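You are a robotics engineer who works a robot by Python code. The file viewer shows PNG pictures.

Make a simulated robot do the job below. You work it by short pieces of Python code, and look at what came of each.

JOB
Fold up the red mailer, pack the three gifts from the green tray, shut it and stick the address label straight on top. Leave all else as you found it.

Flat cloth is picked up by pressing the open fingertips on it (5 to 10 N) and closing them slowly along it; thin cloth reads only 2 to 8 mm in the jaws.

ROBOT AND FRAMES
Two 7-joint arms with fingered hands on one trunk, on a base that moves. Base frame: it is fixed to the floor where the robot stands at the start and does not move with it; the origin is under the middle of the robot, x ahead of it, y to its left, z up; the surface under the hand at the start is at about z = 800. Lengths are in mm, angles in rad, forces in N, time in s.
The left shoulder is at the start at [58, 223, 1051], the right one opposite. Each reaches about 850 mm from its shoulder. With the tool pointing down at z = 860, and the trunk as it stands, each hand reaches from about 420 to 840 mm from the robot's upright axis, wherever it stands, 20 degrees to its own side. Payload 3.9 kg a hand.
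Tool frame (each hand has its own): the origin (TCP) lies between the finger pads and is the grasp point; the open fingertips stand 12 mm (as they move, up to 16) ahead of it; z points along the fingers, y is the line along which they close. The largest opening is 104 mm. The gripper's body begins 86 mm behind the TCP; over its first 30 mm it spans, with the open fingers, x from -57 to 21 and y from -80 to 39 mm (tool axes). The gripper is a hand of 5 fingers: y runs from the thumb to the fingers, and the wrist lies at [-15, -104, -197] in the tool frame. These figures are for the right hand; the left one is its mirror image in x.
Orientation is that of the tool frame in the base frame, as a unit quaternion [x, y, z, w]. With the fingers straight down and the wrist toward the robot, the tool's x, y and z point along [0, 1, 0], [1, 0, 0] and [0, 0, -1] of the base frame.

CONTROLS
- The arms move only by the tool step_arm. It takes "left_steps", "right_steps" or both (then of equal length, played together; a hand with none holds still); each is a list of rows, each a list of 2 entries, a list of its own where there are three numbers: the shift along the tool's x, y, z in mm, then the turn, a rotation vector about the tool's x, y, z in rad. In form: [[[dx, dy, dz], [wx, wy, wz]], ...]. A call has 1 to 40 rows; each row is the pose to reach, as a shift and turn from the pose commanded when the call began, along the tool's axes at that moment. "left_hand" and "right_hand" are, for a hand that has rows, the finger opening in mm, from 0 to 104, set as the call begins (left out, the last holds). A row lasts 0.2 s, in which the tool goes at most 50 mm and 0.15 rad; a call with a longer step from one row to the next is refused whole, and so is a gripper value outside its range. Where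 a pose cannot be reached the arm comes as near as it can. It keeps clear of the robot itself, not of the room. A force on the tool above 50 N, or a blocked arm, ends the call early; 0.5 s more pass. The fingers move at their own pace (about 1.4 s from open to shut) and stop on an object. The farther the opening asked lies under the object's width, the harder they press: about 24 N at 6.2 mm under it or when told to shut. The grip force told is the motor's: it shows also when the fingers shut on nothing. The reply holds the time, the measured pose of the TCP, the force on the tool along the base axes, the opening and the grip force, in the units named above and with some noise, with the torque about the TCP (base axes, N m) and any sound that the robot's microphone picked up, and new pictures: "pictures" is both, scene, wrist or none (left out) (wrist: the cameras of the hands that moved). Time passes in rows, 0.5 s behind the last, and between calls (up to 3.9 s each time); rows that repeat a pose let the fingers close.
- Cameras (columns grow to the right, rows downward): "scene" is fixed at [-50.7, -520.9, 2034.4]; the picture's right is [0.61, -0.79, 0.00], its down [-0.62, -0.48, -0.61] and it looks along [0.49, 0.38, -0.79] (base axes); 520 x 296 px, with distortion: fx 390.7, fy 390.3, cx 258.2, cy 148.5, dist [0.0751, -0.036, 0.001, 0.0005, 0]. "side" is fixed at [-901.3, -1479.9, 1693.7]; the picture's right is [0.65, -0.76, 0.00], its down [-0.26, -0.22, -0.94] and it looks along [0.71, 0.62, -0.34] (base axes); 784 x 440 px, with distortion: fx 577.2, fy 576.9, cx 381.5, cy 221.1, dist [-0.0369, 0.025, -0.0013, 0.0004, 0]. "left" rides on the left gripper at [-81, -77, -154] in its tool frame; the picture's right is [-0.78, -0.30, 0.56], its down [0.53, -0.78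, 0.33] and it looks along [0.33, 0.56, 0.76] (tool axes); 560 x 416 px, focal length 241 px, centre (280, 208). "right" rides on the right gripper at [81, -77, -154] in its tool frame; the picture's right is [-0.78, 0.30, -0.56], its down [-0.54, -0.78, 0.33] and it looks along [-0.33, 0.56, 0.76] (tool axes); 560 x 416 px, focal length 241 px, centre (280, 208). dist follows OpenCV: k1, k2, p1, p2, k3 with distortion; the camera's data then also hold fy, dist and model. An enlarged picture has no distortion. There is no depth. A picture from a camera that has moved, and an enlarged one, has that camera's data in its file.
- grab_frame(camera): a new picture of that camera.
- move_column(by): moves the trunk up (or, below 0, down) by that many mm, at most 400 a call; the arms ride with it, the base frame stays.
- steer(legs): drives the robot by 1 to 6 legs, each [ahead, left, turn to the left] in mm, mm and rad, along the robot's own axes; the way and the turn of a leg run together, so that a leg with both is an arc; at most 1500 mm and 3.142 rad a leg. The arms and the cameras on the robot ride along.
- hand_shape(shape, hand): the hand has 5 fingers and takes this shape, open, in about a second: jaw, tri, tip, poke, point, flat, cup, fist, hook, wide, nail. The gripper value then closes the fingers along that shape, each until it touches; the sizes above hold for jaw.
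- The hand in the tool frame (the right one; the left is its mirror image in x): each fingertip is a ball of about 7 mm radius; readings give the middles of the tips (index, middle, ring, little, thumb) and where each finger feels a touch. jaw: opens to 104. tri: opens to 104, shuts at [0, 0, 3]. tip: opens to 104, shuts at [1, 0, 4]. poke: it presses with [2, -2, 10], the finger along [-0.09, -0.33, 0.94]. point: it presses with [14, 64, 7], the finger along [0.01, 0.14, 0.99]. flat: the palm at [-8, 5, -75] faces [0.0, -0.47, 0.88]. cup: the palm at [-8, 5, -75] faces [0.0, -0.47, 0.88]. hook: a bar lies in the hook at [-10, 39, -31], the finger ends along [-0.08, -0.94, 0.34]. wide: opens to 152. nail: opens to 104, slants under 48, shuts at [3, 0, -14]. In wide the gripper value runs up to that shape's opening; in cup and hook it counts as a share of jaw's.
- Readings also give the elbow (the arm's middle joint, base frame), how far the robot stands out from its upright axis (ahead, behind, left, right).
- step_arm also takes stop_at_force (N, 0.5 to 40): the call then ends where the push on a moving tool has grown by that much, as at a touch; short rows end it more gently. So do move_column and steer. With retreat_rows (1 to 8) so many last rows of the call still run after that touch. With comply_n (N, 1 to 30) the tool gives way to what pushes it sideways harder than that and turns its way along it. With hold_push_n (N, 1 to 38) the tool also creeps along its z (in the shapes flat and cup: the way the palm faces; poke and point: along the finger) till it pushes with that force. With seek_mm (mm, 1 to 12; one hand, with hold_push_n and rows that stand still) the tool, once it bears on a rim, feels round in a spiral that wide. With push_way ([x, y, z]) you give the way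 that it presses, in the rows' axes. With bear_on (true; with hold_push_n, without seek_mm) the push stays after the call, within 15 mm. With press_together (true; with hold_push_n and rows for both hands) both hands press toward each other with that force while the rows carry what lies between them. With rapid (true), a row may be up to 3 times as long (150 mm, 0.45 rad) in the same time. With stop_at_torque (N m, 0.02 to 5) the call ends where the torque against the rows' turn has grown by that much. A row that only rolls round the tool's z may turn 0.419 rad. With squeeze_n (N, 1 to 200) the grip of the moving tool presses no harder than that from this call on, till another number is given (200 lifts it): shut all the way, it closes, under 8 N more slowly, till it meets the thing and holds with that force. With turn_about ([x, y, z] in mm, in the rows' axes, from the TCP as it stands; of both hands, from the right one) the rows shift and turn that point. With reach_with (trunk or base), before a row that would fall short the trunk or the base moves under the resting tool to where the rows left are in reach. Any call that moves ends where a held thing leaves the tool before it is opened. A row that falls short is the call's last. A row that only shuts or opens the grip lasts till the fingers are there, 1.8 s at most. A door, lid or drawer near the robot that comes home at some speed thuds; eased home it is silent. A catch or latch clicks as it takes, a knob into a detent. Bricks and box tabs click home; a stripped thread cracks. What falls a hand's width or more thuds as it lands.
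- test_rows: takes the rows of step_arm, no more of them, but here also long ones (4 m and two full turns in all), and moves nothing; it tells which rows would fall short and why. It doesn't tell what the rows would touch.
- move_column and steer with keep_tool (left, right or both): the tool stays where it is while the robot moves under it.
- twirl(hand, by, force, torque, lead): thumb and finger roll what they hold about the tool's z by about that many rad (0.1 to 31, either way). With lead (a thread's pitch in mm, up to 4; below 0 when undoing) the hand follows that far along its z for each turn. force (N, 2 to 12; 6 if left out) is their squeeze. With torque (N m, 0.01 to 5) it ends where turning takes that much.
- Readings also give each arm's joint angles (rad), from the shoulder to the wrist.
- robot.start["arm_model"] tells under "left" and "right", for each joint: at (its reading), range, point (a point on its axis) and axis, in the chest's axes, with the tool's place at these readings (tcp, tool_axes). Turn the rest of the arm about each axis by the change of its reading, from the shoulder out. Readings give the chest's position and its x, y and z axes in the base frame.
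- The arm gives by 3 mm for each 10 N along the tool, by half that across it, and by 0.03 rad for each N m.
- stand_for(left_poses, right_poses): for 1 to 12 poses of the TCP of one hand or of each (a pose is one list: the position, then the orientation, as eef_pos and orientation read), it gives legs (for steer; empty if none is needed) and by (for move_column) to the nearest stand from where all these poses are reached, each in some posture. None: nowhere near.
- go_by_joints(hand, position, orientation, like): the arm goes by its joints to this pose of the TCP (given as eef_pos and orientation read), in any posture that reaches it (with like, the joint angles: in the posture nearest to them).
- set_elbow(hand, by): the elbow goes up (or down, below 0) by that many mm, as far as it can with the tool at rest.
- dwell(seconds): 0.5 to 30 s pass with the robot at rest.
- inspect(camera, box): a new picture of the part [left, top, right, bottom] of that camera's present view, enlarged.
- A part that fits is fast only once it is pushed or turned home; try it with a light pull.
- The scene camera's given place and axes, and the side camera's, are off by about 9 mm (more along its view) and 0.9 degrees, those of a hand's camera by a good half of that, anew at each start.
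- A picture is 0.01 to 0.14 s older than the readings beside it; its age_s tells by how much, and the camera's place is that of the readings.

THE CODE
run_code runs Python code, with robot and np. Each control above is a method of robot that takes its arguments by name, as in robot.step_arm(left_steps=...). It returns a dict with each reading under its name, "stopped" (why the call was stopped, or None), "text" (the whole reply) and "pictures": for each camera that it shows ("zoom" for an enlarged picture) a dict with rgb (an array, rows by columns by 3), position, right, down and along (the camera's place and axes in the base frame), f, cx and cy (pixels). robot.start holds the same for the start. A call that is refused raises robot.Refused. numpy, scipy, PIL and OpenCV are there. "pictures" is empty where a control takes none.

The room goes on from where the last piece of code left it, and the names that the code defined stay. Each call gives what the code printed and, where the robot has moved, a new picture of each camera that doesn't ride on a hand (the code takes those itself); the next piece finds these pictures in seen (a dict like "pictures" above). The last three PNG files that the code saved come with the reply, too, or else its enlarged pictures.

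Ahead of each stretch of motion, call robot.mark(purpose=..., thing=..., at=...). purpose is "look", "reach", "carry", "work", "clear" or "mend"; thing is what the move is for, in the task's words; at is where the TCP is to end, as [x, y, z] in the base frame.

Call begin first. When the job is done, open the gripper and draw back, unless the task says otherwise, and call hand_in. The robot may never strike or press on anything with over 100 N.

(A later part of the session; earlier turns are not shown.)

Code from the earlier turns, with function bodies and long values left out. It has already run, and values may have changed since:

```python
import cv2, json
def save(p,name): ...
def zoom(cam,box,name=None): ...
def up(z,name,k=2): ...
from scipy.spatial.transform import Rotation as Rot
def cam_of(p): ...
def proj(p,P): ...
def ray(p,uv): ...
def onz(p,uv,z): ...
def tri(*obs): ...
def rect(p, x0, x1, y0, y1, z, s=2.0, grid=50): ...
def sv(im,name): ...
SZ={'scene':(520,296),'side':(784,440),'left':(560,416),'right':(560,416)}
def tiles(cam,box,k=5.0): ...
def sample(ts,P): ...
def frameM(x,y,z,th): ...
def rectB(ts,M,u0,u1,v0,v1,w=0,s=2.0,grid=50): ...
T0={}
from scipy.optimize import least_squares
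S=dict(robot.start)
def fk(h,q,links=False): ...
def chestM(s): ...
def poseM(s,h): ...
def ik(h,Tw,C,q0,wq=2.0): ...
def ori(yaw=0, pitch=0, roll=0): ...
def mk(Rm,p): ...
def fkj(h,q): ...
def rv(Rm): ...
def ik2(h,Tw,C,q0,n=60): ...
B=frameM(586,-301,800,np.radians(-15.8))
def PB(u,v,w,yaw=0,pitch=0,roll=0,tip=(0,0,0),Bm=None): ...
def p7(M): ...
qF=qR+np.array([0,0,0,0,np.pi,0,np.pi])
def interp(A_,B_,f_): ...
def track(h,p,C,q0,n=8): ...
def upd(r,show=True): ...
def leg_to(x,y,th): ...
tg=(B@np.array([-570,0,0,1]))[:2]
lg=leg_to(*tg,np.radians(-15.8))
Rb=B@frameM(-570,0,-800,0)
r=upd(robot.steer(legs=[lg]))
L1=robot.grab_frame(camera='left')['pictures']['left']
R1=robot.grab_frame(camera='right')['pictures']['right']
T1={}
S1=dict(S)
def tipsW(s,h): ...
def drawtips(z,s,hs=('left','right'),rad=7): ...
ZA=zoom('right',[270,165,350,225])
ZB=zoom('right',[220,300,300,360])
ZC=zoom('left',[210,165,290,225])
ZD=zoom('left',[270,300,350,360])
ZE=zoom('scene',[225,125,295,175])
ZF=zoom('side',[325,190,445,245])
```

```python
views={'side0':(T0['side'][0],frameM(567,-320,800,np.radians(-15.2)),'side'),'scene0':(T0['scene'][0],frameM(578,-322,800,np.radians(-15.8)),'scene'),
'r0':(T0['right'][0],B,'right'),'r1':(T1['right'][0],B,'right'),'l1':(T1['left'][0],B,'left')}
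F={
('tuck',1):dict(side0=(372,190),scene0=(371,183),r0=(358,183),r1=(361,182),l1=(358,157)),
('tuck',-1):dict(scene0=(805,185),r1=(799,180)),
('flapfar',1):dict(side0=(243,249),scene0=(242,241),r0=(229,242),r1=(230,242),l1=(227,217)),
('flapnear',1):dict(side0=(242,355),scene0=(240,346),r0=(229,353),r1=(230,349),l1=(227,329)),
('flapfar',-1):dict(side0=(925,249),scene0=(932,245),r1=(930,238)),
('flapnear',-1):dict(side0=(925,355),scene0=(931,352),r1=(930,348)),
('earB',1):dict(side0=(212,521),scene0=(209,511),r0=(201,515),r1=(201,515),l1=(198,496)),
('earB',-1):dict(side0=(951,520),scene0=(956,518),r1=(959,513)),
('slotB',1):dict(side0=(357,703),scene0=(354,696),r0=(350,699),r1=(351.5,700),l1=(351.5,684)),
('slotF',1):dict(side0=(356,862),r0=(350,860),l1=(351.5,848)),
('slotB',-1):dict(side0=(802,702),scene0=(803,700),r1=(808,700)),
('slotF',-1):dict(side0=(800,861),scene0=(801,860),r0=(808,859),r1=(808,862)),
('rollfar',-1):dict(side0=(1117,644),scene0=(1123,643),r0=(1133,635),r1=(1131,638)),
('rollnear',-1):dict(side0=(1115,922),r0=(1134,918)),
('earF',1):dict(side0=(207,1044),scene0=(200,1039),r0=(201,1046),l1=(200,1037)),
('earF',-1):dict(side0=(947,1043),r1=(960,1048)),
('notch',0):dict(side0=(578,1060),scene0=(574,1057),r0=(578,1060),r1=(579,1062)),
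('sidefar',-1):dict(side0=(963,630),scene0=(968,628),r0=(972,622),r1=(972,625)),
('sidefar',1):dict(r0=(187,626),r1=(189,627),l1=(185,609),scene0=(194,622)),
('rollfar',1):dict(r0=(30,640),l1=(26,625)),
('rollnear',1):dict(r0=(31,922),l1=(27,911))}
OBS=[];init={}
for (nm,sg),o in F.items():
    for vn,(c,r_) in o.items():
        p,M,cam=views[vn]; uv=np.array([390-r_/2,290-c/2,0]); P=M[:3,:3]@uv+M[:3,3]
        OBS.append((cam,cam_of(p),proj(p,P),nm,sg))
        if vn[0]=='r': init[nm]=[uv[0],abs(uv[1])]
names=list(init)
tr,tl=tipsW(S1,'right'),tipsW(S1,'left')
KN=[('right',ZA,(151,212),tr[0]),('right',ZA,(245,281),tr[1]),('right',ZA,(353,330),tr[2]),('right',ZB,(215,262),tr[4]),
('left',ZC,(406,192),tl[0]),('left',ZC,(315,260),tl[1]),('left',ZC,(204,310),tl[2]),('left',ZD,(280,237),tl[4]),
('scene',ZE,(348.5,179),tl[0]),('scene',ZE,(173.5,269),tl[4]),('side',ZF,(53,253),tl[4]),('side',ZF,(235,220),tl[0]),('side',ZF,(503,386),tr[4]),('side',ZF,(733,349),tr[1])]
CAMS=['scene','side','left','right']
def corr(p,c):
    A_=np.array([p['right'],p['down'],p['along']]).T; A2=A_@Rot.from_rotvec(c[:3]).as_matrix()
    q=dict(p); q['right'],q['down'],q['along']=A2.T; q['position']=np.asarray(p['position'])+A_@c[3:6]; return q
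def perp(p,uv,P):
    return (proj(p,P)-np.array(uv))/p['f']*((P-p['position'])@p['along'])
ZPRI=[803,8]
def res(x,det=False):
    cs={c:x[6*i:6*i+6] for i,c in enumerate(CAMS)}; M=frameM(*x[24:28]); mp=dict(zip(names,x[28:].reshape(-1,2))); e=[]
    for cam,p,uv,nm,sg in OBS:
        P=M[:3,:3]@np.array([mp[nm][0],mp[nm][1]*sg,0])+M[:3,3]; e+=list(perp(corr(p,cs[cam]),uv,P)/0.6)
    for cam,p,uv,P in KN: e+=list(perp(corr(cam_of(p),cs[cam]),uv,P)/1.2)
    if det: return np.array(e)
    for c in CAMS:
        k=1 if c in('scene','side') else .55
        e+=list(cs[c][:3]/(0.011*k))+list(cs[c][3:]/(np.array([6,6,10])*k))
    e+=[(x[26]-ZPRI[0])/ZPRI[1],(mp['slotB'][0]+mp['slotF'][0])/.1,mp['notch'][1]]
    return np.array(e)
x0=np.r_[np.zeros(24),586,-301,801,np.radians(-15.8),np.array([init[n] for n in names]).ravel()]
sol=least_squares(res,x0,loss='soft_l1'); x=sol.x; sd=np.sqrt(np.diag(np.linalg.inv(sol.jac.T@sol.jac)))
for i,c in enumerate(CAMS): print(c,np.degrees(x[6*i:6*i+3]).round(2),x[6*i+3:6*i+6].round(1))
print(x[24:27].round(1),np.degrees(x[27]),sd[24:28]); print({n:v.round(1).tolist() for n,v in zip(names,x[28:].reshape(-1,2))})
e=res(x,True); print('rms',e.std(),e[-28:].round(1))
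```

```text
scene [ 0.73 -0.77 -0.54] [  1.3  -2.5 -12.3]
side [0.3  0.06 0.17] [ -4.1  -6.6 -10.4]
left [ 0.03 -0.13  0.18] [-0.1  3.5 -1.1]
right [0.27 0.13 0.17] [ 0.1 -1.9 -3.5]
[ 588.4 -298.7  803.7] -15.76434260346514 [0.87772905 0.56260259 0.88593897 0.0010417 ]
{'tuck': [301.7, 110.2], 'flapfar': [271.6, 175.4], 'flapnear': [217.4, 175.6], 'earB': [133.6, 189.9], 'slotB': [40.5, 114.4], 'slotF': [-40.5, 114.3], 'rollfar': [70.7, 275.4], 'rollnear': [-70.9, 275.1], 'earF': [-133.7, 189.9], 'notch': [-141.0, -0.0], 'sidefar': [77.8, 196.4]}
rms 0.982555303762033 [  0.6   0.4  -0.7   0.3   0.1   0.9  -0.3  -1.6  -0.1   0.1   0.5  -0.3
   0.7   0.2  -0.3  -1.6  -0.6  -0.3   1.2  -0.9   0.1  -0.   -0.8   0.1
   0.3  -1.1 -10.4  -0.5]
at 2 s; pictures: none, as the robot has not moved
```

```python
CC={c:x[6*i:6*i+6].copy() for i,c in enumerate(CAMS)}
B=frameM(588.4,-298.7,800.6,np.radians(-15.76)); B0=B.copy()
def G(cam,name=None):
    p=corr(robot.grab_frame(camera=cam)['pictures'][cam],CC[cam])
    if name: save(p,name)
    return p
def Z(cam,box,name=None):
    p=corr(zoom(cam,[int(b) for b in box]),CC[cam])
    if name: save(p,name)
    return p
def W(u,v,w): return B[:3,:3]@np.array([u,v,w],float)+B[:3,3]
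def UVW(P): return (np.asarray(P)-B[:3,3])@B[:3,:3]
def Zat(cam,uvw,half,name=None):
    # enlarged picture round a point of the blank's frame, 'half' mm to each side
    p=G(cam); P=W(*uvw); c=proj(p,P); d=(P-p['position'])@p['along']; Wd,Ht=SZ[cam]
    hw=min(max(p['f']*half/d,Wd/14),Wd/2); hh=hw*Ht/Wd
    cx=min(max(c[0],hw),Wd-hw); cy=min(max(c[1],hh),Ht-hh)
    return Z(cam,[cx-hw,cy-hh,cx+hw,cy+hh],name)
def TL(cam,box,k): return [corr(p,CC[cam]) for p in tiles(cam,box,k)]
def cur(h): return poseM(S,h)
def dist(A_,B_): return np.linalg.norm(A_[:3,3]-B_[:3,3]),np.linalg.norm(rv(A_[:3,:3].T@B_[:3,:3]))
def path(start,wps,step=40,rstep=0.13,n=None,smooth=2):
    # evenly timed poses along the waypoints, corners rounded a little, easing in and out
    P=[start]+list(wps); c=[0]
    for a,b in zip(P[:-1],P[1:]):
        d,an=dist(a,b); c.append(c[-1]+max(d/step,an/rstep,1e-6))
    N=n or max(1,int(np.ceil(c[-1]*1.08)))
    wt=np.ones(N)
    if N>=5 and smooth: wt[0]=wt[-1]=0.6
    if not n:
        while c[-1]/wt.sum()>1.05: wt=np.r_[wt[:1],1,wt[1:]]
    s=np.cumsum(wt)/wt.sum()*c[-1]; out=[]
    for t in s:
        i=min(np.searchsorted(c,t,side='left'),len(P)-1); i=max(i,1)
        out.append(interp(P[i-1],P[i],min(1,(t-c[i-1])/(c[i]-c[i-1]))))
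    return out
def rows(h,poses,start=None):
    A_=cur(h) if start is None else start
    return [[[float(v) for v in A_[:3,:3].T@(p[:3,3]-A_[:3,3])],[float(v) for v in Rot.from_matrix(A_[:3,:3].T@p[:3,:3]).as_rotvec()]] for p in poses]
def go(left=None,right=None,step=40,rstep=0.13,test=False,raw=False,show=True,**kw):
    P={h:w for h,w in(('left',left),('right',right)) if w is not None}
    if not raw:
        n=max(len(path(cur(h),w,step,rstep)) for h,w in P.items())
        P={h:path(cur(h),w,step,rstep,n=n) for h,w in P.items()}
    a={h+'_steps':rows(h,p) for h,p in P.items()}
    if test:
        r=robot.test_rows(**a); print('test:',r['text']); return P
    return upd(robot.step_arm(**a,**kw),show)
def mark(purpose,thing,M): robot.mark(purpose=purpose,thing=thing,at=[float(v) for v in (M[:3,3] if np.ndim(M)==2 else M)])
def tipsB(h): return UVW(tipsW(S,h)).round(1)
pre=PB(-185,-110,60,30,30,tip=(0,-25,0))
mark('reach','red mailer front wall',pre)
r=upd(robot.hand_shape(shape='nail',hand='right')); print(r['right_fingertips'])
C=chestM(S); q,e=track('right',pre,C,qF); print(q.round(2),e)
# where the tool would go on a straight joint path
q0=np.array(S['right_joint angles'])
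for f_ in np.linspace(0,1,9): print(UVW((C@fk('right',q0+(q-q0)*f_))[:3,3]).round(0),end=' ')
```

```text
t 2.7 stopped: None
  l uvw [-94.5 250.2 185. ] F [ 0.1 -0.5  0.4] w 103.7 g 0.0 q [1.31, 0.86, -0.52, 2.13, 1.08, -1.96, 0.82]
  r uvw [ -57.9 -143.   224.5] F [-0.3 -0.7  0. ] w 97.9 g 0.0 q [1.69, 0.59, -0.92, 1.92, -2.06, 1.94, -2.1]
[[-0.3, 58.0, 1.6], [-9.5, -2.9, -41.9], [-24.6, -7.7, -51.5], [-36.3, -9.0, -56.2], [0.8, -59.4, 2.3]]
[ 1.25  1.06 -1.33  2.48  0.3  -0.93  1.15] 39.44924309967341
[ -59. -143.  227.] [-102.  -56.  203.] [-161.    9.  218.] [-198.   41.  260.] [-192.   42.  299.] [-153.   23.  300.] [-111.   -9.  251.] [-98. -49. 163.] [-131.  -97.   63.]
at 3 s; pictures: scene, side
```

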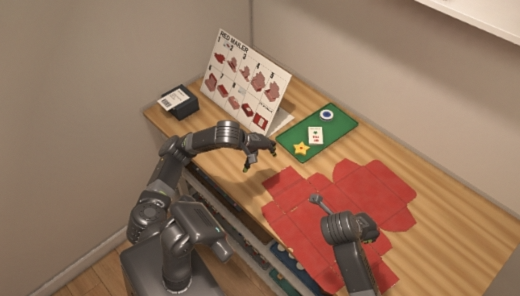

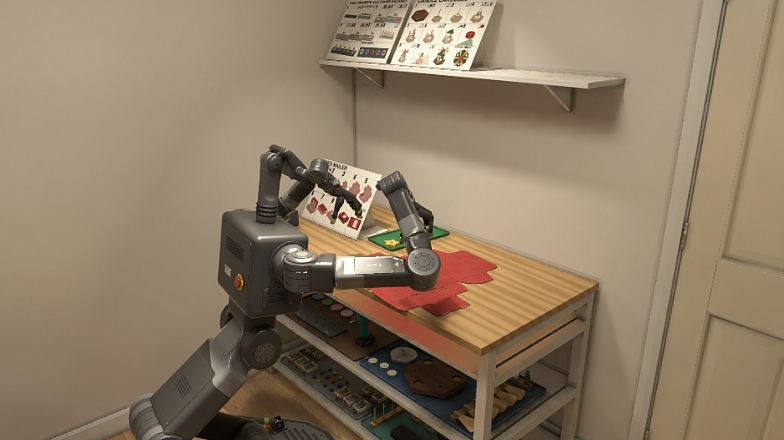

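```python
C=chestM(S)
for yaw,pit in((0,10),(20,10),(20,20),(0,20),(30,15)):
    print(yaw,pit,[round(track('right',PB(u,-105,w,yaw,pit,tip=(0,-28,-3)),C,qF)[1]) for u,w in((-160,80),(-160,-10),(-152,20),(-135,50))])
pre=PB(-160,-105,85,15,12,tip=(0,-28,-3)); q,e=track('right',pre,C,qF); print(q.round(2),e)
mark('reach','red mailer front wall',pre)
r=upd(robot.go_by_joints(hand='right',position=p7(pre)[:3],orientation=p7(pre)[3:],like=[float(v) for v in q]))
print(S['right_elbow'],S['chest position'])
```

```text
0 10 [0, 0, 0, 0]
20 10 [0, 0, 0, 0]
20 20 [6, 0, 0, 0]
0 20 [2, 0, 0, 0]
30 15 [0, 0, 0, 0]
[ 1.32  0.73 -1.09  2.43  0.68 -1.65  1.16] 0.006988936103368751
t 9.5 stopped: None
  l uvw [-94.5 250.1 185. ] F [ 0.2 -0.5 -0.1] w 103.7 g 0.1 q [1.31, 0.86, -0.52, 2.13, 1.08, -1.96, 0.82]
  r uvw [-132.9  -98.6   87.7] F [-0.3  0.8 -0.3] w 97.8 g 0.1 q [1.28, 0.71, -1.04, 2.44, 0.67, -1.67, 1.13]
[206.7, -635.8, 944.8] [58.1, -153.7, 1057.1]
at 10 s; pictures: scene, side
```

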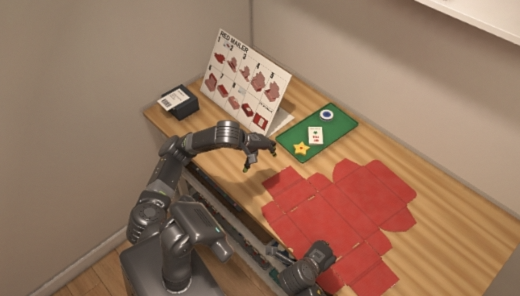

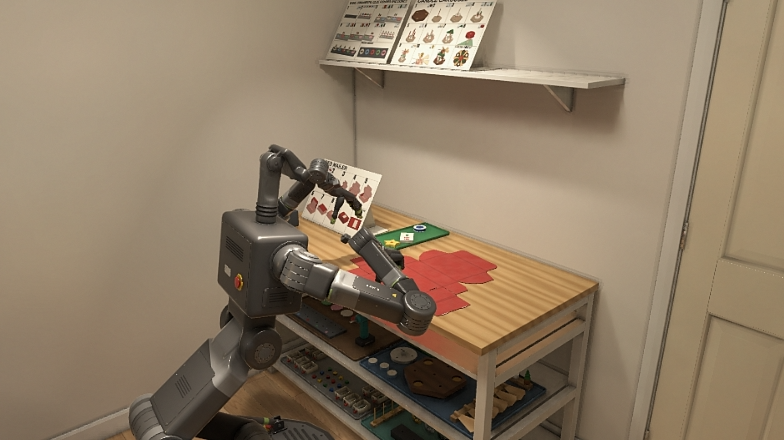

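```python
hl=PB(25,65,20,-50,2,tip=(0,0,11)); pr=PB(-163,-105,32,15,12,tip=(0,-28,-3))
mid=PB(-10,130,110,-30,2,tip=(0,0,11))
go(left=[mid,hl],right=[pr],test=True)
mark('reach','red mailer base and front wall',hl)
r=go(left=[mid,hl],right=[pr],left_hand=20,right_hand=44)
print(S['right_fingertips'],S['left_fingertips']); print(tipsB('right'),tipsB('left'))
a=Zat('right',(-140,-100,20),75); sv(drawtips(a,S),'a.png')
b=Zat('left',(-135,-100,50),110); sv(drawtips(b,S),'b.png')
c=Zat('side',(-135,-100,50),130); sv(drawtips(c,S),'c.png')
```

```text
test: every row is in reach
left fingertips at the last pose, as now bent (base frame): [[647.0, -298.0, 831.0], [663.0, -292.0, 830.0], [679.0, -286.0, 834.0], [691.0, -277.0, 853.0], [605.0, -189.0, 828.0]]
right fingertips at the last pose, as now bent (base frame): [[489.0, -356.0, 846.0], [417.0, -364.0, 881.0], [413.0, -380.0, 888.0], [410.0, -391.0, 895.0], [373.0, -354.0, 821.0]]
t 14.8 stopped: None
  l uvw [22.8 64.2 31.6] F [-0.8 -0.5 -0.5] w 20.4 g 0.0 q [1.24, 0.47, -0.87, 1.55, 1.11, -1.29, -0.05]
  r uvw [-136.1  -96.6   35.8] F [ 0.1 -0.2 -0.2] w 43.9 g 0.1 q [1.16, 0.74, -1.14, 2.43, 0.49, -1.58, 1.15]
  > left joints allow a turn about the tool's z of: [1.571, -2.967]
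  > right joints allow a turn about the tool's z of: [0.524, -4.363]
[[1.8, 28.2, -13.8], [-9.1, -3.6, -46.9], [-25.0, -6.9, -56.0], [-36.4, -7.9, -61.3], [0.6, -30.4, -15.6]] [[-6.5, 17.1, 3.6], [10.7, 18.3, 3.8], [27.0, 17.5, -0.5], [43.1, 19.5, -11.6], [0.2, -18.5, 2.9]]
[[-112.6  -88.4   55.1]
 [-146.3 -108.9   81. ]
 [-147.  -125.6   89.2]
 [-146.  -137.2   94.1]
 [-168.  -104.7   44.9]] [[28.9 46.9 28.5]
 [42.8 57.  28.3]
 [54.7 68.2 32.6]
 [68.2 77.3 43.7]
 [11.1 78.4 28.1]]
at 15 s; pictures: scene, side, a.png, b.png, c.png
```

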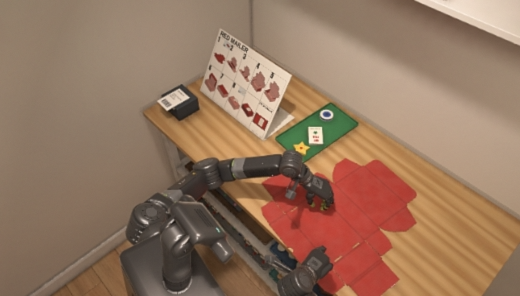

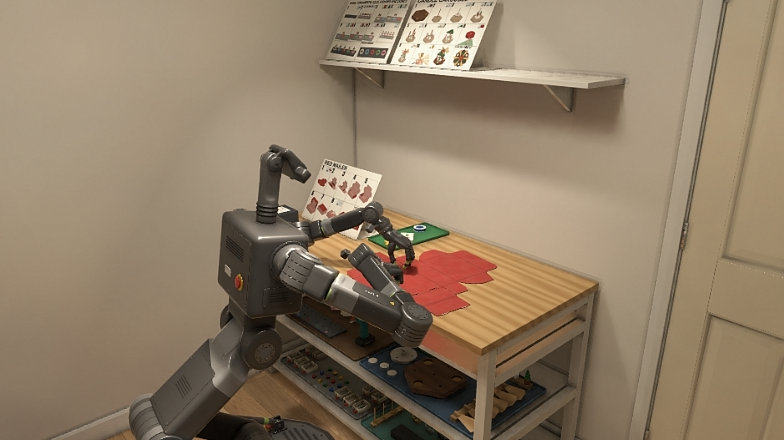

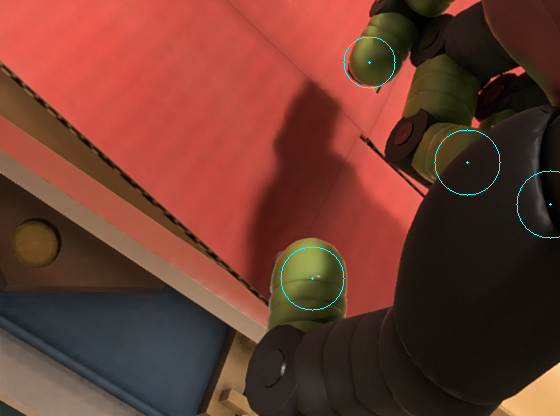

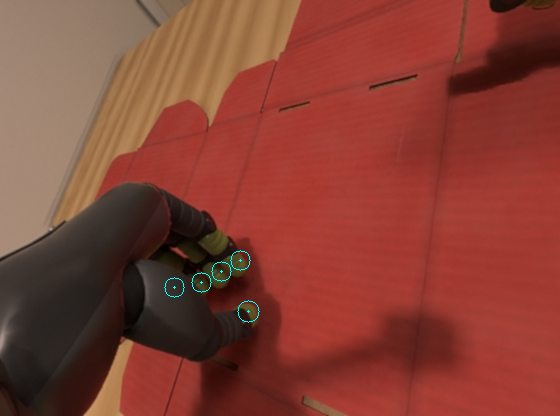

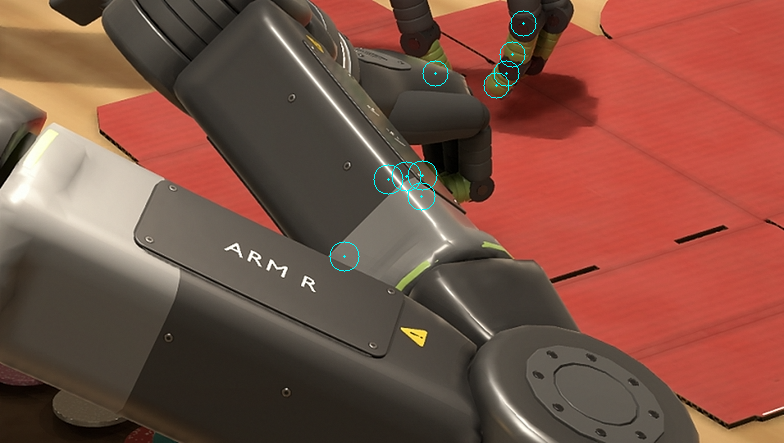

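```python
def onplane(p,uv,P0,n):
    o,d=ray(p,uv); return o+d*((P0-o)@n)/(d@n)
def intool(h,p,uv,x):
    M=cur(h); P=onplane(p,uv,M[:3,3]+M[:3,0]*x,M[:3,0]); return (M[:3,:3].T@(P-M[:3,3])).round(1)
for xx in(8,10,12): print(intool('right',a,(272,368),xx),intool('right',a,(404,132),xx-2))
z1=Zat('right',(-175,-105,45),30); z2=Zat('right',(-125,-95,60),38)
sv(np.hstack([drawtips(z1,S),drawtips(z2,S)]),'a.png')
fr=G('right'); sv(rectB([a,fr],B,-200,-60,-200,40,3,4,grid=20),'b.png')
sv(rectB([corr(p,CC['right']) for p in T1['right']],B,-200,-60,-260,40,0,3.5,grid=20),'c.png')
```

```text
[  8.  -52.  -23.7] [  6.   -3.9 -43.6]
[ 10.  -52.7 -27.2] [  8.   -5.8 -46.5]
[ 12.  -53.4 -30.8] [ 10.   -7.7 -49.4]
at 15 s; pictures: a.png, b.png, c.png
```

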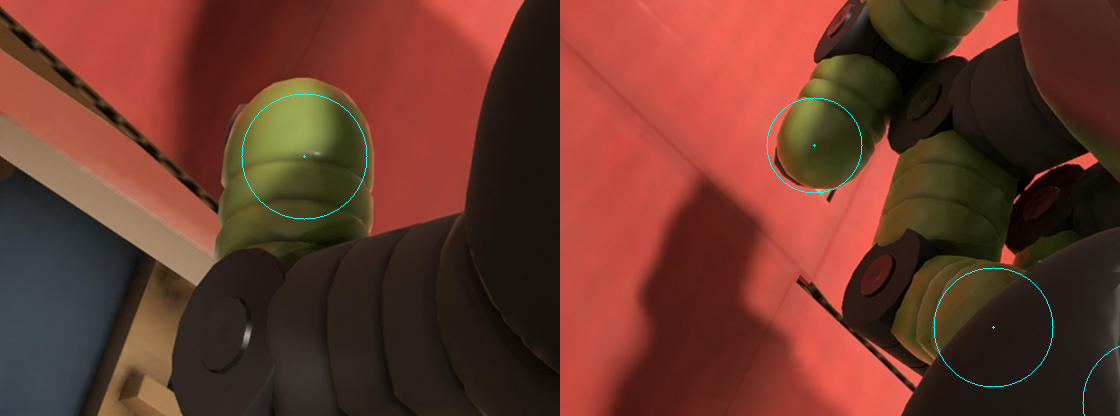

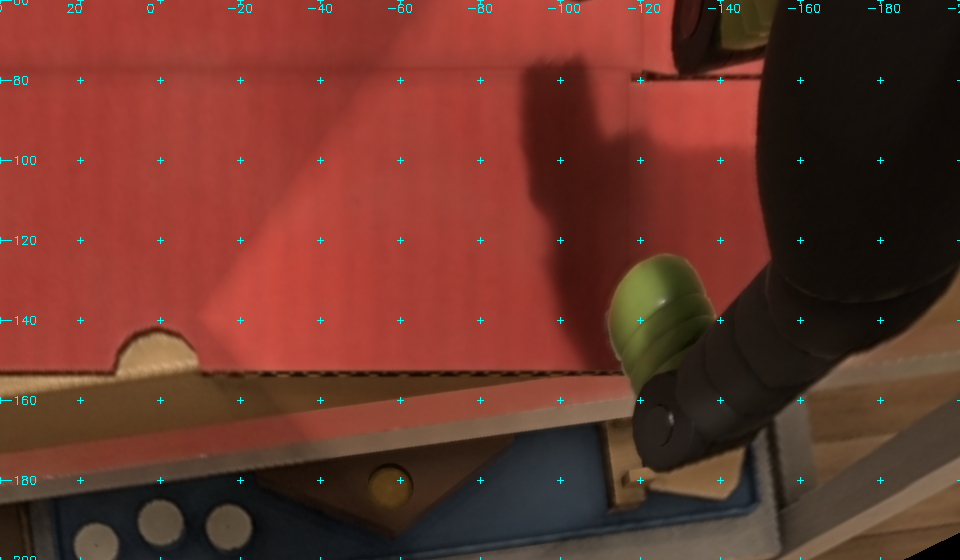

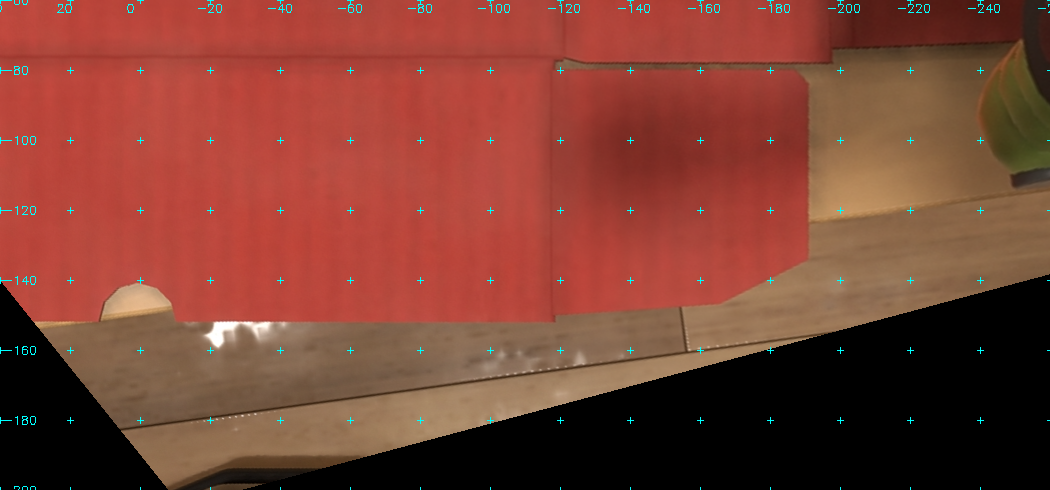

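```python
def press_hold(h,n=12,gap=0,rows_=6,**kw):
    rs=[[[0,0,float(min(gap,gap*(i+1)/2))],[0,0,0]] for i in range(rows_)]
    return upd(robot.step_arm(**{h+'_steps':rs},hold_push_n=n,bear_on=True,**kw))
mark('work','red mailer base',W(23,64,13))
r=press_hold('left',12,15,7); print(tipsB('left'))
TH=np.array([0.6,-30.4,-15.6])
def fw(th,r_=66,yaw=15,pit=20,v=-103):
    t=np.radians(th); d=np.array([-np.cos(t),np.sin(t)]); n=np.array([-np.sin(t),-np.cos(t)])
    p=np.array([-76.3,1.5])+r_*d+9*n
    return PB(p[0],v,p[1],yaw,pit,tip=TH)
wps=[PB(-166,-104,5,15,20,tip=TH),PB(-164,-104,-6,15,21,tip=TH),PB(-148,-103,-6,15,21,tip=TH),fw(8,69),fw(20,68),fw(32,67),fw(45,66)]
go(right=wps,step=12,test=True)
```

```text
t 16.4 stopped: None
  l uvw [25.6 64.1 15.7] F [-1.1  1.3 12.4] w 20.0 g 0.0 q [1.21, 0.47, -0.88, 1.53, 1.1, -1.26, -0.07]
  r uvw [-136.5  -96.7   35.7] F [0.  0.3 0. ] w 43.9 g 0.1 q [1.16, 0.74, -1.14, 2.43, 0.49, -1.57, 1.15]
  > left_touch: [-, -, -, -, [-4.1, -21.8, 11.8]]
  > left joints allow a turn about the tool's z of: [1.571, -2.967]
[[31.6 46.7 12.6]
 [45.6 56.8 12.4]
 [57.5 68.  16.7]
 [70.9 77.1 27.9]
 [13.9 78.3 12.3]]
test: every row is in reach
right fingertips at the last pose, as now bent (base frame): [[493.0, -364.0, 861.0], [450.0, -373.0, 880.0], [444.0, -389.0, 888.0], [441.0, -400.0, 893.0], [437.0, -363.0, 841.0]]
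at 16 s; pictures: scene, side
```

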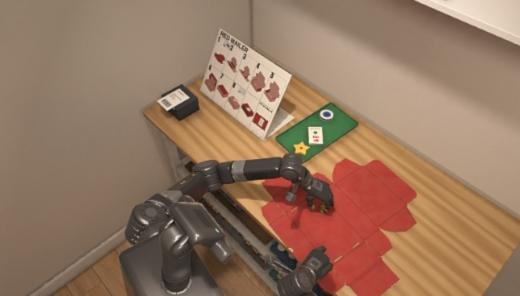

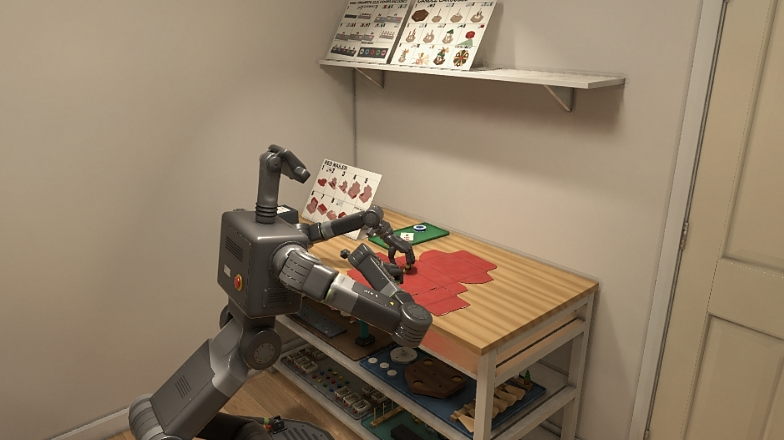

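```python
mark('work','red mailer front wall',wps[-1])
r=go(right=wps,step=12,stop_at_force=10); print(tipsB('right'))
r=upd(robot.dwell(seconds=0.5)); print(S['right_moment'])
G('right','a.png'); G('left','b.png'); Zat('scene',(-60,0,20),230,'c.png')
```

```text
t 21.4 stopped: None
  l uvw [25.8 63.4 21.4] F [ 0.8  1.6 14.5] w 19.8 g 3.0 q [1.22, 0.47, -0.87, 1.54, 1.1, -1.26, -0.07]
  r uvw [-95.9 -95.7  36.3] F [-2.3 -2.8 -4.4] w 43.9 g 0.0 q [1.12, 0.76, -1.16, 2.36, 0.3, -1.42, 1.14]
  > left_touch: [[-9.8, 17.5, 13.0], -, -, -, [-3.5, -16.4, 11.2]]
  > right_touch: [-, -, -, -, [1.4, -25.7, -18.9]]
  > right joints allow a turn about the tool's z of: [0.698, -4.363]
[[ -75.5  -88.4   59.1]
 [-112.6 -109.6   79. ]
 [-114.5 -126.6   86.3]
 [-114.3 -138.4   90.9]
 [-128.9 -103.8   40.3]]
t 21.9 stopped: None
  l uvw [26.3 63.4 20.7] F [ 1.6  1.6 12.7] w 18.7 g 1.3 q [1.22, 0.47, -0.87, 1.54, 1.1, -1.26, -0.07]
  r uvw [-95.6 -95.8  36.3] F [-2.5 -2.4 -3.5] w 43.9 g 0.1 q [1.12, 0.76, -1.16, 2.36, 0.3, -1.42, 1.14]
  > left_touch: [[-10.7, 17.1, 12.3], -, -, -, [-3.0, -16.8, 11.3]]
  > right_touch: [-, -, -, -, [0.9, -24.9, -19.8]]
[0.0, -0.12, 0.04]
at 22 s; pictures: scene, side, a.png, b.png, c.png
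```

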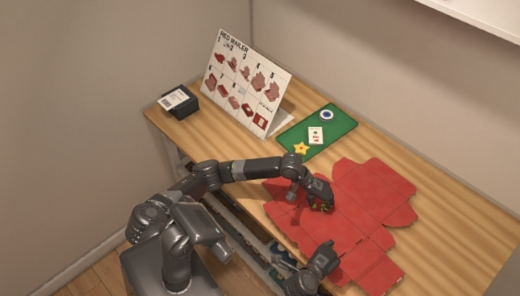

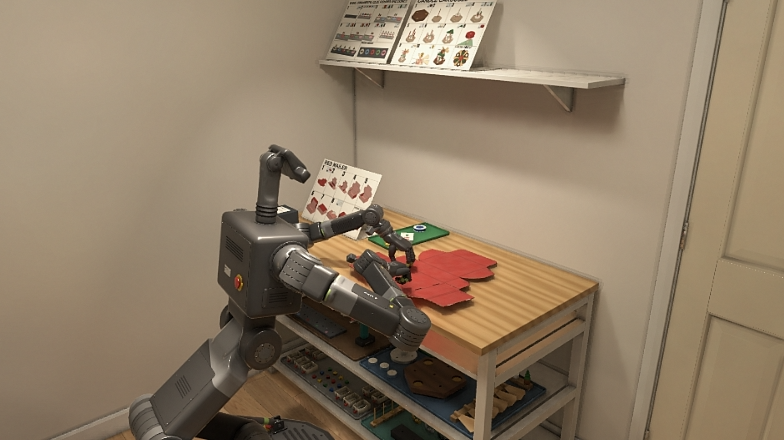

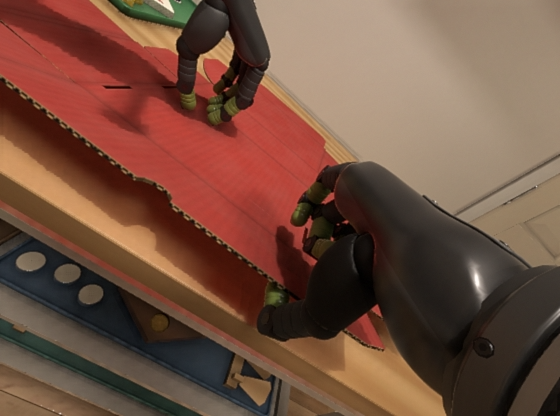

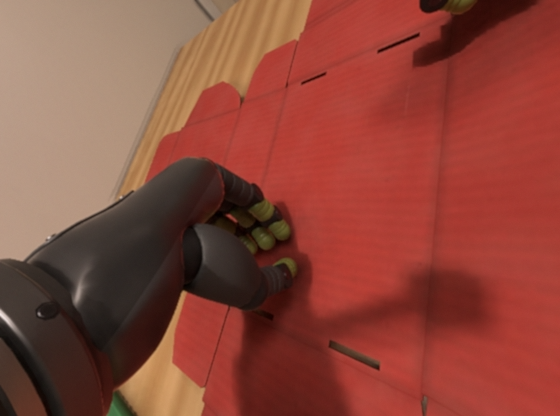

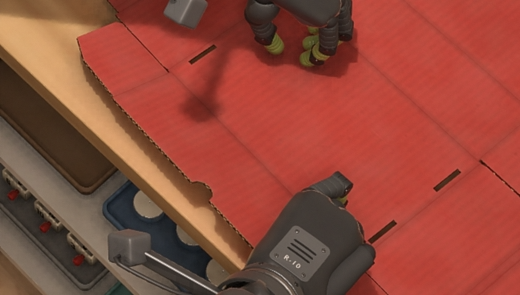

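```python
TK=3.0
def mir(P): return [(u,-v) for u,v in P]
UB,VS,VE,HW=76.3,120.5,117.5,75.2
notch=[(-151.5+10.5*np.sin(t),10.5*np.cos(t)) for t in np.linspace(0,np.pi,7)]
earF=[(-79.3,VE),(-79.3,186),(-83,189.9),(-133.7,189.9),(-146.3,165),(-149.3,VE)]
earB=[(-u,v) for u,v in earF]
side=[(-77.8,VS),(-77.8,196.4),(77.8,196.4),(77.8,VS)]
spine=[(-73.5,196.4),(-73.5,202.6),(73.5,202.6),(73.5,196.4)]
roll=[(-73.3,202.6),(-70.8,275.3),(-55,275.3),(-53,278.3),(-28,278.3),(-26,275.3),(26,275.3),(28,278.3),(53,278.3),(55,275.3),(70.8,275.3),(73.3,202.6)]
flap=[(153.5,110),(155.5,121),(161,133),(169,143),(180,152),(197,164),(217.4,175.5),(271.6,175.5),(294,110)]
tuck=[(301.7,104.5),(348,104.5),(358,102),(366,94),(369,84),(369,-84),(366,-94),(358,-102),(348,-104.5),(301.7,-104.5)]
# name: parent, hinge point (u,v), outward direction, outline
PAN={'base':(None,None,None,[(-UB,VS),(UB,VS),(UB,-VS),(-UB,-VS)]),
'front':('base',(-UB,0),(-1,0),[(-UB,VE),(-151.5,VE)]+notch+[(-151.5,-VE),(-UB,-VE)]),
'back':('base',(UB,0),(1,0),[(UB,VE),(151.5,VE),(151.5,-VE),(UB,-VE)]),
'lid':('back',(151.5,0),(1,0),[(151.5,110),(301.7,110),(301.7,-110),(151.5,-110)]),
'tuck':('lid',(301.7,0),(1,0),tuck)}
for s_,sg in(('L',1),('R',-1)):
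    f_=(lambda P:P) if sg>0 else mir
    PAN['earF'+s_]=('front',(0,sg*VE),(0,sg),f_(earF)); PAN['earB'+s_]=('back',(0,sg*VE),(0,sg),f_(earB))
    PAN['side'+s_]=('base',(0,sg*VS),(0,sg),f_(side)); PAN['spine'+s_]=('side'+s_,(0,sg*196.4),(0,sg),f_(spine)); PAN['roll'+s_]=('spine'+s_,(0,sg*202.6),(0,sg),f_(roll))
    PAN['flap'+s_]=('lid',(0,sg*110),(0,sg),f_(flap))
SLOT=[[(su*25,sv_*112.2),(su*56,sv_*112.2),(su*56,sv_*116.5),(su*25,sv_*116.5)] for su in(1,-1) for sv_ in(1,-1)]
ST={k:0. for k in list(PAN)[1:]+['du','dv','dw','rx','ry','rz']}
def panT(st):
    T={'base':B@mk(Rot.from_euler('xyz',[st['rx'],st['ry'],st['rz']],degrees=True).as_matrix(),[st['du'],st['dv'],st['dw']])}
    for k,(par,hp,od,_) in PAN.items():
        if par is None: continue
        ax=np.cross([od[0],od[1],0],[0,0,1.]); Rm=Rot.from_rotvec(ax*np.radians(st[k])).as_matrix(); p=np.array([hp[0],hp[1],TK/2])
        T[k]=T[par]@mk(Rm,p-Rm@p)
    return T
def ptW(T,k,u,v,w=TK): return T[k][:3,:3]@np.array([u,v,w])+T[k][:3,3]
def overlay(p,st=None,only=None,col=(0,255,255),k=1):
    st=ST if st is None else st; T=panT(st); im=np.ascontiguousarray(p['rgb']).copy()
    if k!=1: im=cv2.resize(im,None,fx=k,fy=k,interpolation=cv2.INTER_CUBIC)
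    polys=[(n,PAN[n][3]) for n in PAN if only is None or n in only]+[('base',s) for s in SLOT if only is None or 'base' in only]
    for n,pl in polys:
        P=np.array([ptW(T,n,u,v) for u,v in pl])
        for a_,b_ in zip(P,np.roll(P,-1,0)):
            Q=np.linspace(a_,b_,8); Q=Q[(Q-p['position'])@p['along']>15]
            if len(Q)<2: continue
            uv=(proj(p,Q)+.5)*k-.5
            if np.abs(uv).max()<2e4: cv2.polylines(im,[np.round(uv*8).astype(np.int32)],False,col,1,cv2.LINE_AA,3)
    return im
def fit(obs,free,st=None,prior=None):
    # obs: (picture, pixel, panel, point[, second point of the edge])
    st=dict(ST if st is None else st)
    def f(x):
        s=dict(st); s.update(zip(free,x)); T=panT(s); e=[]
        for o in obs:
            p,uv,n=o[:3]; P=ptW(T,n,*o[3])
            if len(o)==4: e+=list(perp(p,uv,P))
            else:
                Q=ptW(T,n,*o[4]); o_,d=ray(p,uv); nn=np.cross(d,Q-P); e.append((P-o_)@nn/np.linalg.norm(nn))
        return np.r_[e,[(xx-st[k])*(prior or {}).get(k,0.01) for k,xx in zip(free,x)]]
    r=least_squares(f,[st[k] for k in free]); st.update(zip(free,map(float,r.x)))
    print({k:round(st[k],1) for k in free},'res',f(r.x)[:-len(free)].round(1)); return st
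pR=G('right');pL=G('left');pS=Zat('scene',(60,0,20),420); pD=Zat('side',(60,-60,20),330)
obs=[(pL,(313,78),'base',(40.5,-114.3)),(pL,(399,43),'base',(-40.5,-114.3)),(pL,(354,355),'base',(-40.5,114.3)),(pR,(117,87),'base',(-40.5,114.3)),
(pR,(135,177),'front',(-151.5,10.5)),(pR,(171,203),'front',(-151.5,-10.5)),(pR,(10,84),'front',(-151.5,10.5),(-151.5,100)),(pR,(260,271),'front',(-151.5,10.5),(-151.5,100))]
st=fit(obs,['du','dv','dw','rx','ry','rz','front'])
sv(np.hstack([overlay(pR,st),overlay(pL,st)]),'a.png'); sv(overlay(pS,st,k=2),'b.png'); sv(overlay(pD,st),'c.png')
```

```text
{'du': 4.6, 'dv': -1.0, 'dw': 11.3, 'rx': -2.5, 'ry': 3.3, 'rz': 2.5, 'front': 18.8} res [ 0.3 -0.2 -0.6  0.1  0.6 -1.  -0.4 -0.5  1.   0.7 -1.6 -0.7  0.4  0.1]
at 22 s; pictures: a.png, b.png, c.png
```

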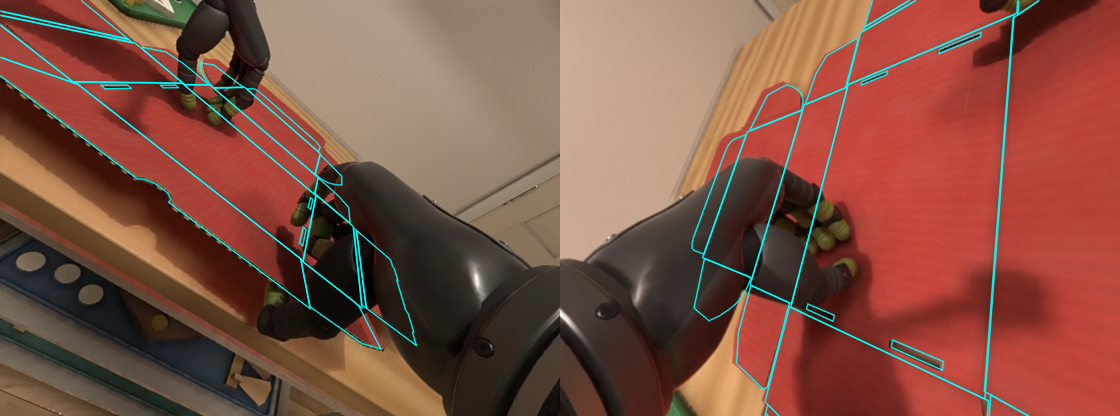

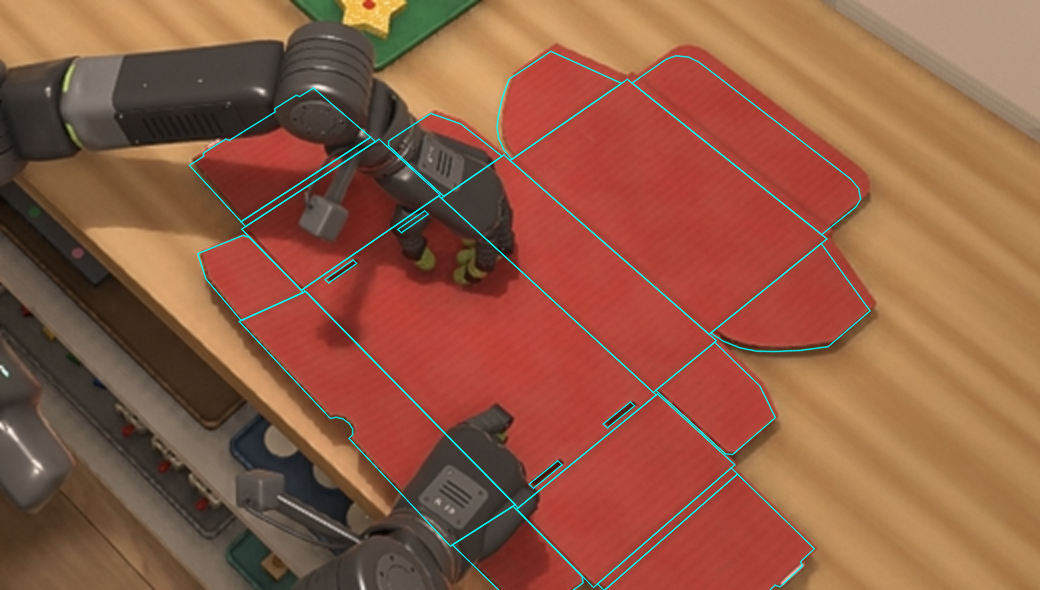

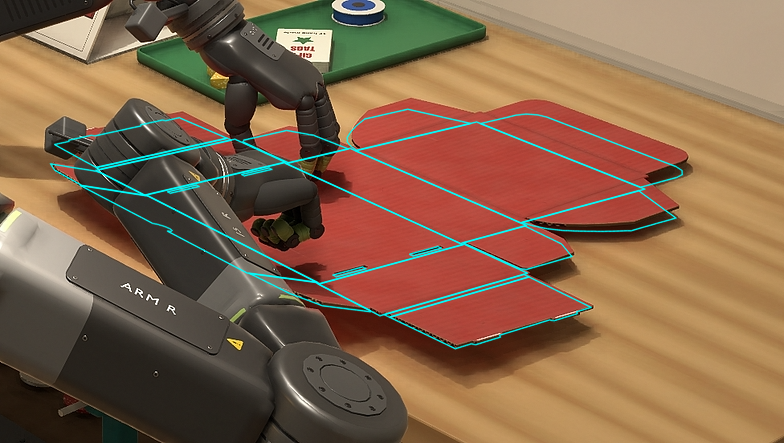

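```python
mark('work','red mailer base',W(25,64,15))
r=press_hold('left',30,0,7); print(tipsB('left'),S['right_moment'])
pR=G('right');pL=G('left')
st['dw']=st['rx']=st['ry']=0; st['front']=42
sv(np.hstack([overlay(pR,st),overlay(pL,st)]),'a.png'); sv(np.hstack([pR['rgb'],pL['rgb']]),'b.png')
```

```text
t 23.8 stopped: None
  l uvw [26.3 62.4 13.5] F [-2.5  2.5 28.9] w 21.3 g 0.1 q [1.21, 0.46, -0.88, 1.52, 1.09, -1.25, -0.08]
  r uvw [-97.6 -95.2  36. ] F [-0.9 -0.4 -3.8] w 43.9 g 0.1 q [1.12, 0.76, -1.17, 2.36, 0.3, -1.42, 1.14]
  > left_touch: [[-10.7, 15.9, 12.2], [7.1, 14.6, 12.2], -, -, [-3.1, -15.6, 10.8]]
  > right_touch: [-, -, -, -, [0.3, -24.7, -17.8]]
  > left joints allow a turn about the tool's z of: [1.571, -2.967]
[[32.1 45.8 10.2]
 [44.8 57.2  9.5]
 [58.3 66.3 14.8]
 [71.6 75.4 26. ]
 [18.2 73.5 11.4]] [0.0, -0.11, -0.02]
at 24 s; pictures: scene, side, a.png, b.png
```

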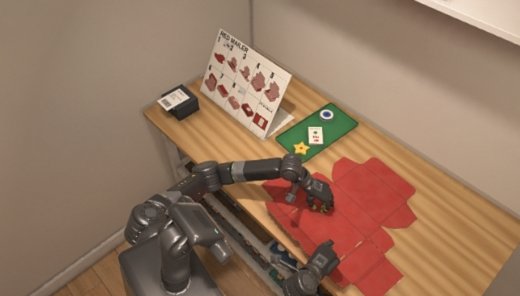

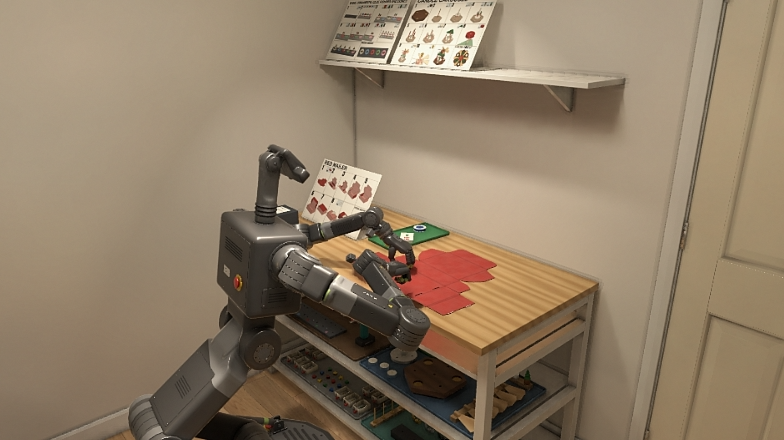

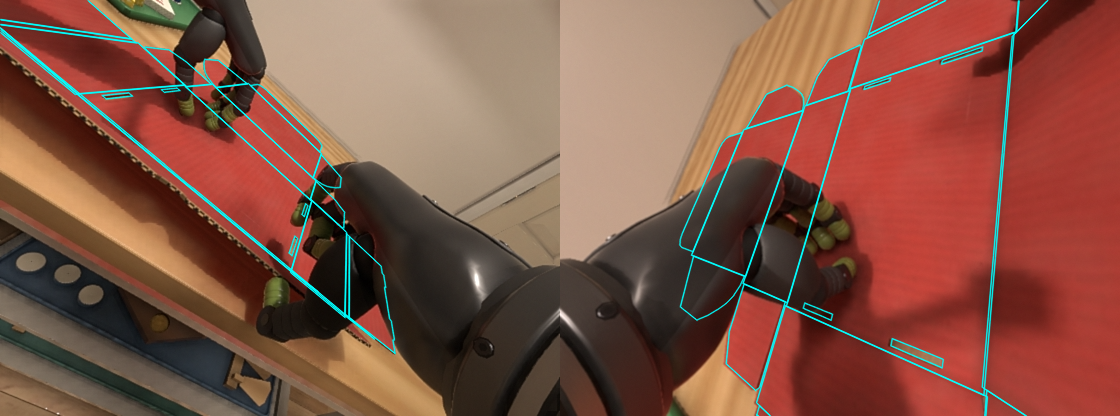

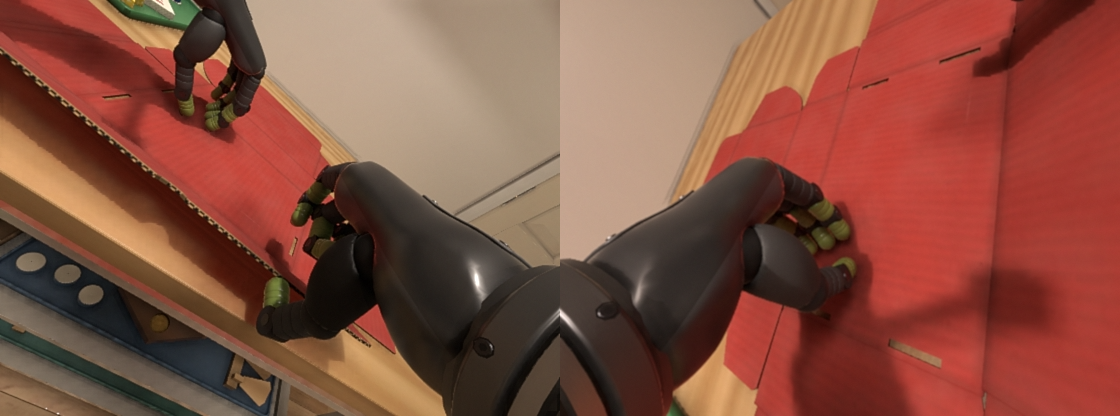

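```python
obs=[(pL,(316,84),'base',(40.5,-114.3)),(pL,(401,55),'base',(-40.5,-114.3)),(pL,(353,353),'base',(-40.5,114.3)),(pR,(117,96),'base',(-40.5,114.3)),
(pR,(139,161),'front',(-151.5,10.5)),(pR,(179,194),'front',(-151.5,-10.5)),(pR,(10,56),'front',(-151.5,10.5),(-151.5,100)),(pR,(260,260),'front',(-151.5,10.5),(-151.5,100))]
st=fit(obs,['du','dv','rz','front'],st)
def rebase(st):
    global B,ST
    B=B@frameM(st['du'],st['dv'],0,np.radians(st['rz'])); ST=dict(st); ST['du']=ST['dv']=ST['rz']=0.
    print('B',B[:3,3].round(1),round(np.degrees(np.arctan2(B[1,0],B[0,0])),2))
rebase(st); print(tipsB('right'),tipsB('left'))
wps=[fw(48,67,13,20,-100),fw(60,65,13,18,-99),fw(75,64,13,15,-98),fw(90,64,13,12,-97),fw(105,64,13,8,-96),fw(120,64,13,4,-95)]
go(right=wps,step=12,test=True)
mark('work','red mailer front wall',wps[-1])
r=go(right=wps,step=12,stop_at_force=8); print(tipsB('right'),S['right_moment'])
pR=G('right');pL=G('left'); ST['front']=120
sv(np.hstack([overlay(pR),overlay(pL)]),'a.png'); sv(np.hstack([pR['rgb'],pL['rgb']]),'b.png')
```

```text
{'du': 4.5, 'dv': 1.4, 'rz': 1.4, 'front': 35.6} res [ 1.9  0.1  1.7  2.2 -1.4  1.8 -0.4 -3.2  5.5  4.7 -1.5 -0.9  1.1 -1.2]
B [ 593.1 -298.5  800.6] -14.31
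[[ -83.9  -87.2   58.8]
 [-121.6 -107.5   78.7]
 [-124.  -124.4   86. ]
 [-124.  -136.2   90.6]
 [-137.3 -100.5   40.1]] [[28.7 43.6 10.2]
 [41.7 54.7  9.5]
 [55.4 63.5 14.8]
 [69.  72.2 26. ]
 [15.5 71.7 11.4]]
test: every row is in reach
right fingertips at the last pose, as now bent (base frame): [[580.0, -379.0, 865.0], [545.0, -388.0, 896.0], [541.0, -404.0, 905.0], [539.0, -415.0, 911.0], [522.0, -378.0, 862.0]]
t 27.9 stopped: None
  l uvw [26.7 58.9 14.7] F [ 6.6 -2.4 29.4] w 24.5 g 0.1 q [1.21, 0.46, -0.88, 1.52, 1.09, -1.25, -0.08]
  r uvw [-20.8 -88.2  50.6] F [-3.8 -0.6  0.5] w 43.9 g 0.1 q [1.35, 0.58, -1.12, 1.89, 0.76, -1.44, 0.89]
  > left_touch: [-, -, -, -, [-4.3, -20.2, 10.8]]
  > right_touch: [-, -, -, -, [-2.4, -23.6, -7.5]]
  > right joints allow a turn about the tool's z of: [2.269, -3.491]
[[   5.2  -80.4   66.3]
 [ -25.5  -98.4   97.2]
 [ -25.8 -114.7  106.1]
 [ -24.6 -126.1  111.4]
 [ -51.3  -93.7   64. ]] [0.0, -0.03, -0.04]
at 28 s; pictures: scene, side, a.png, b.png
```

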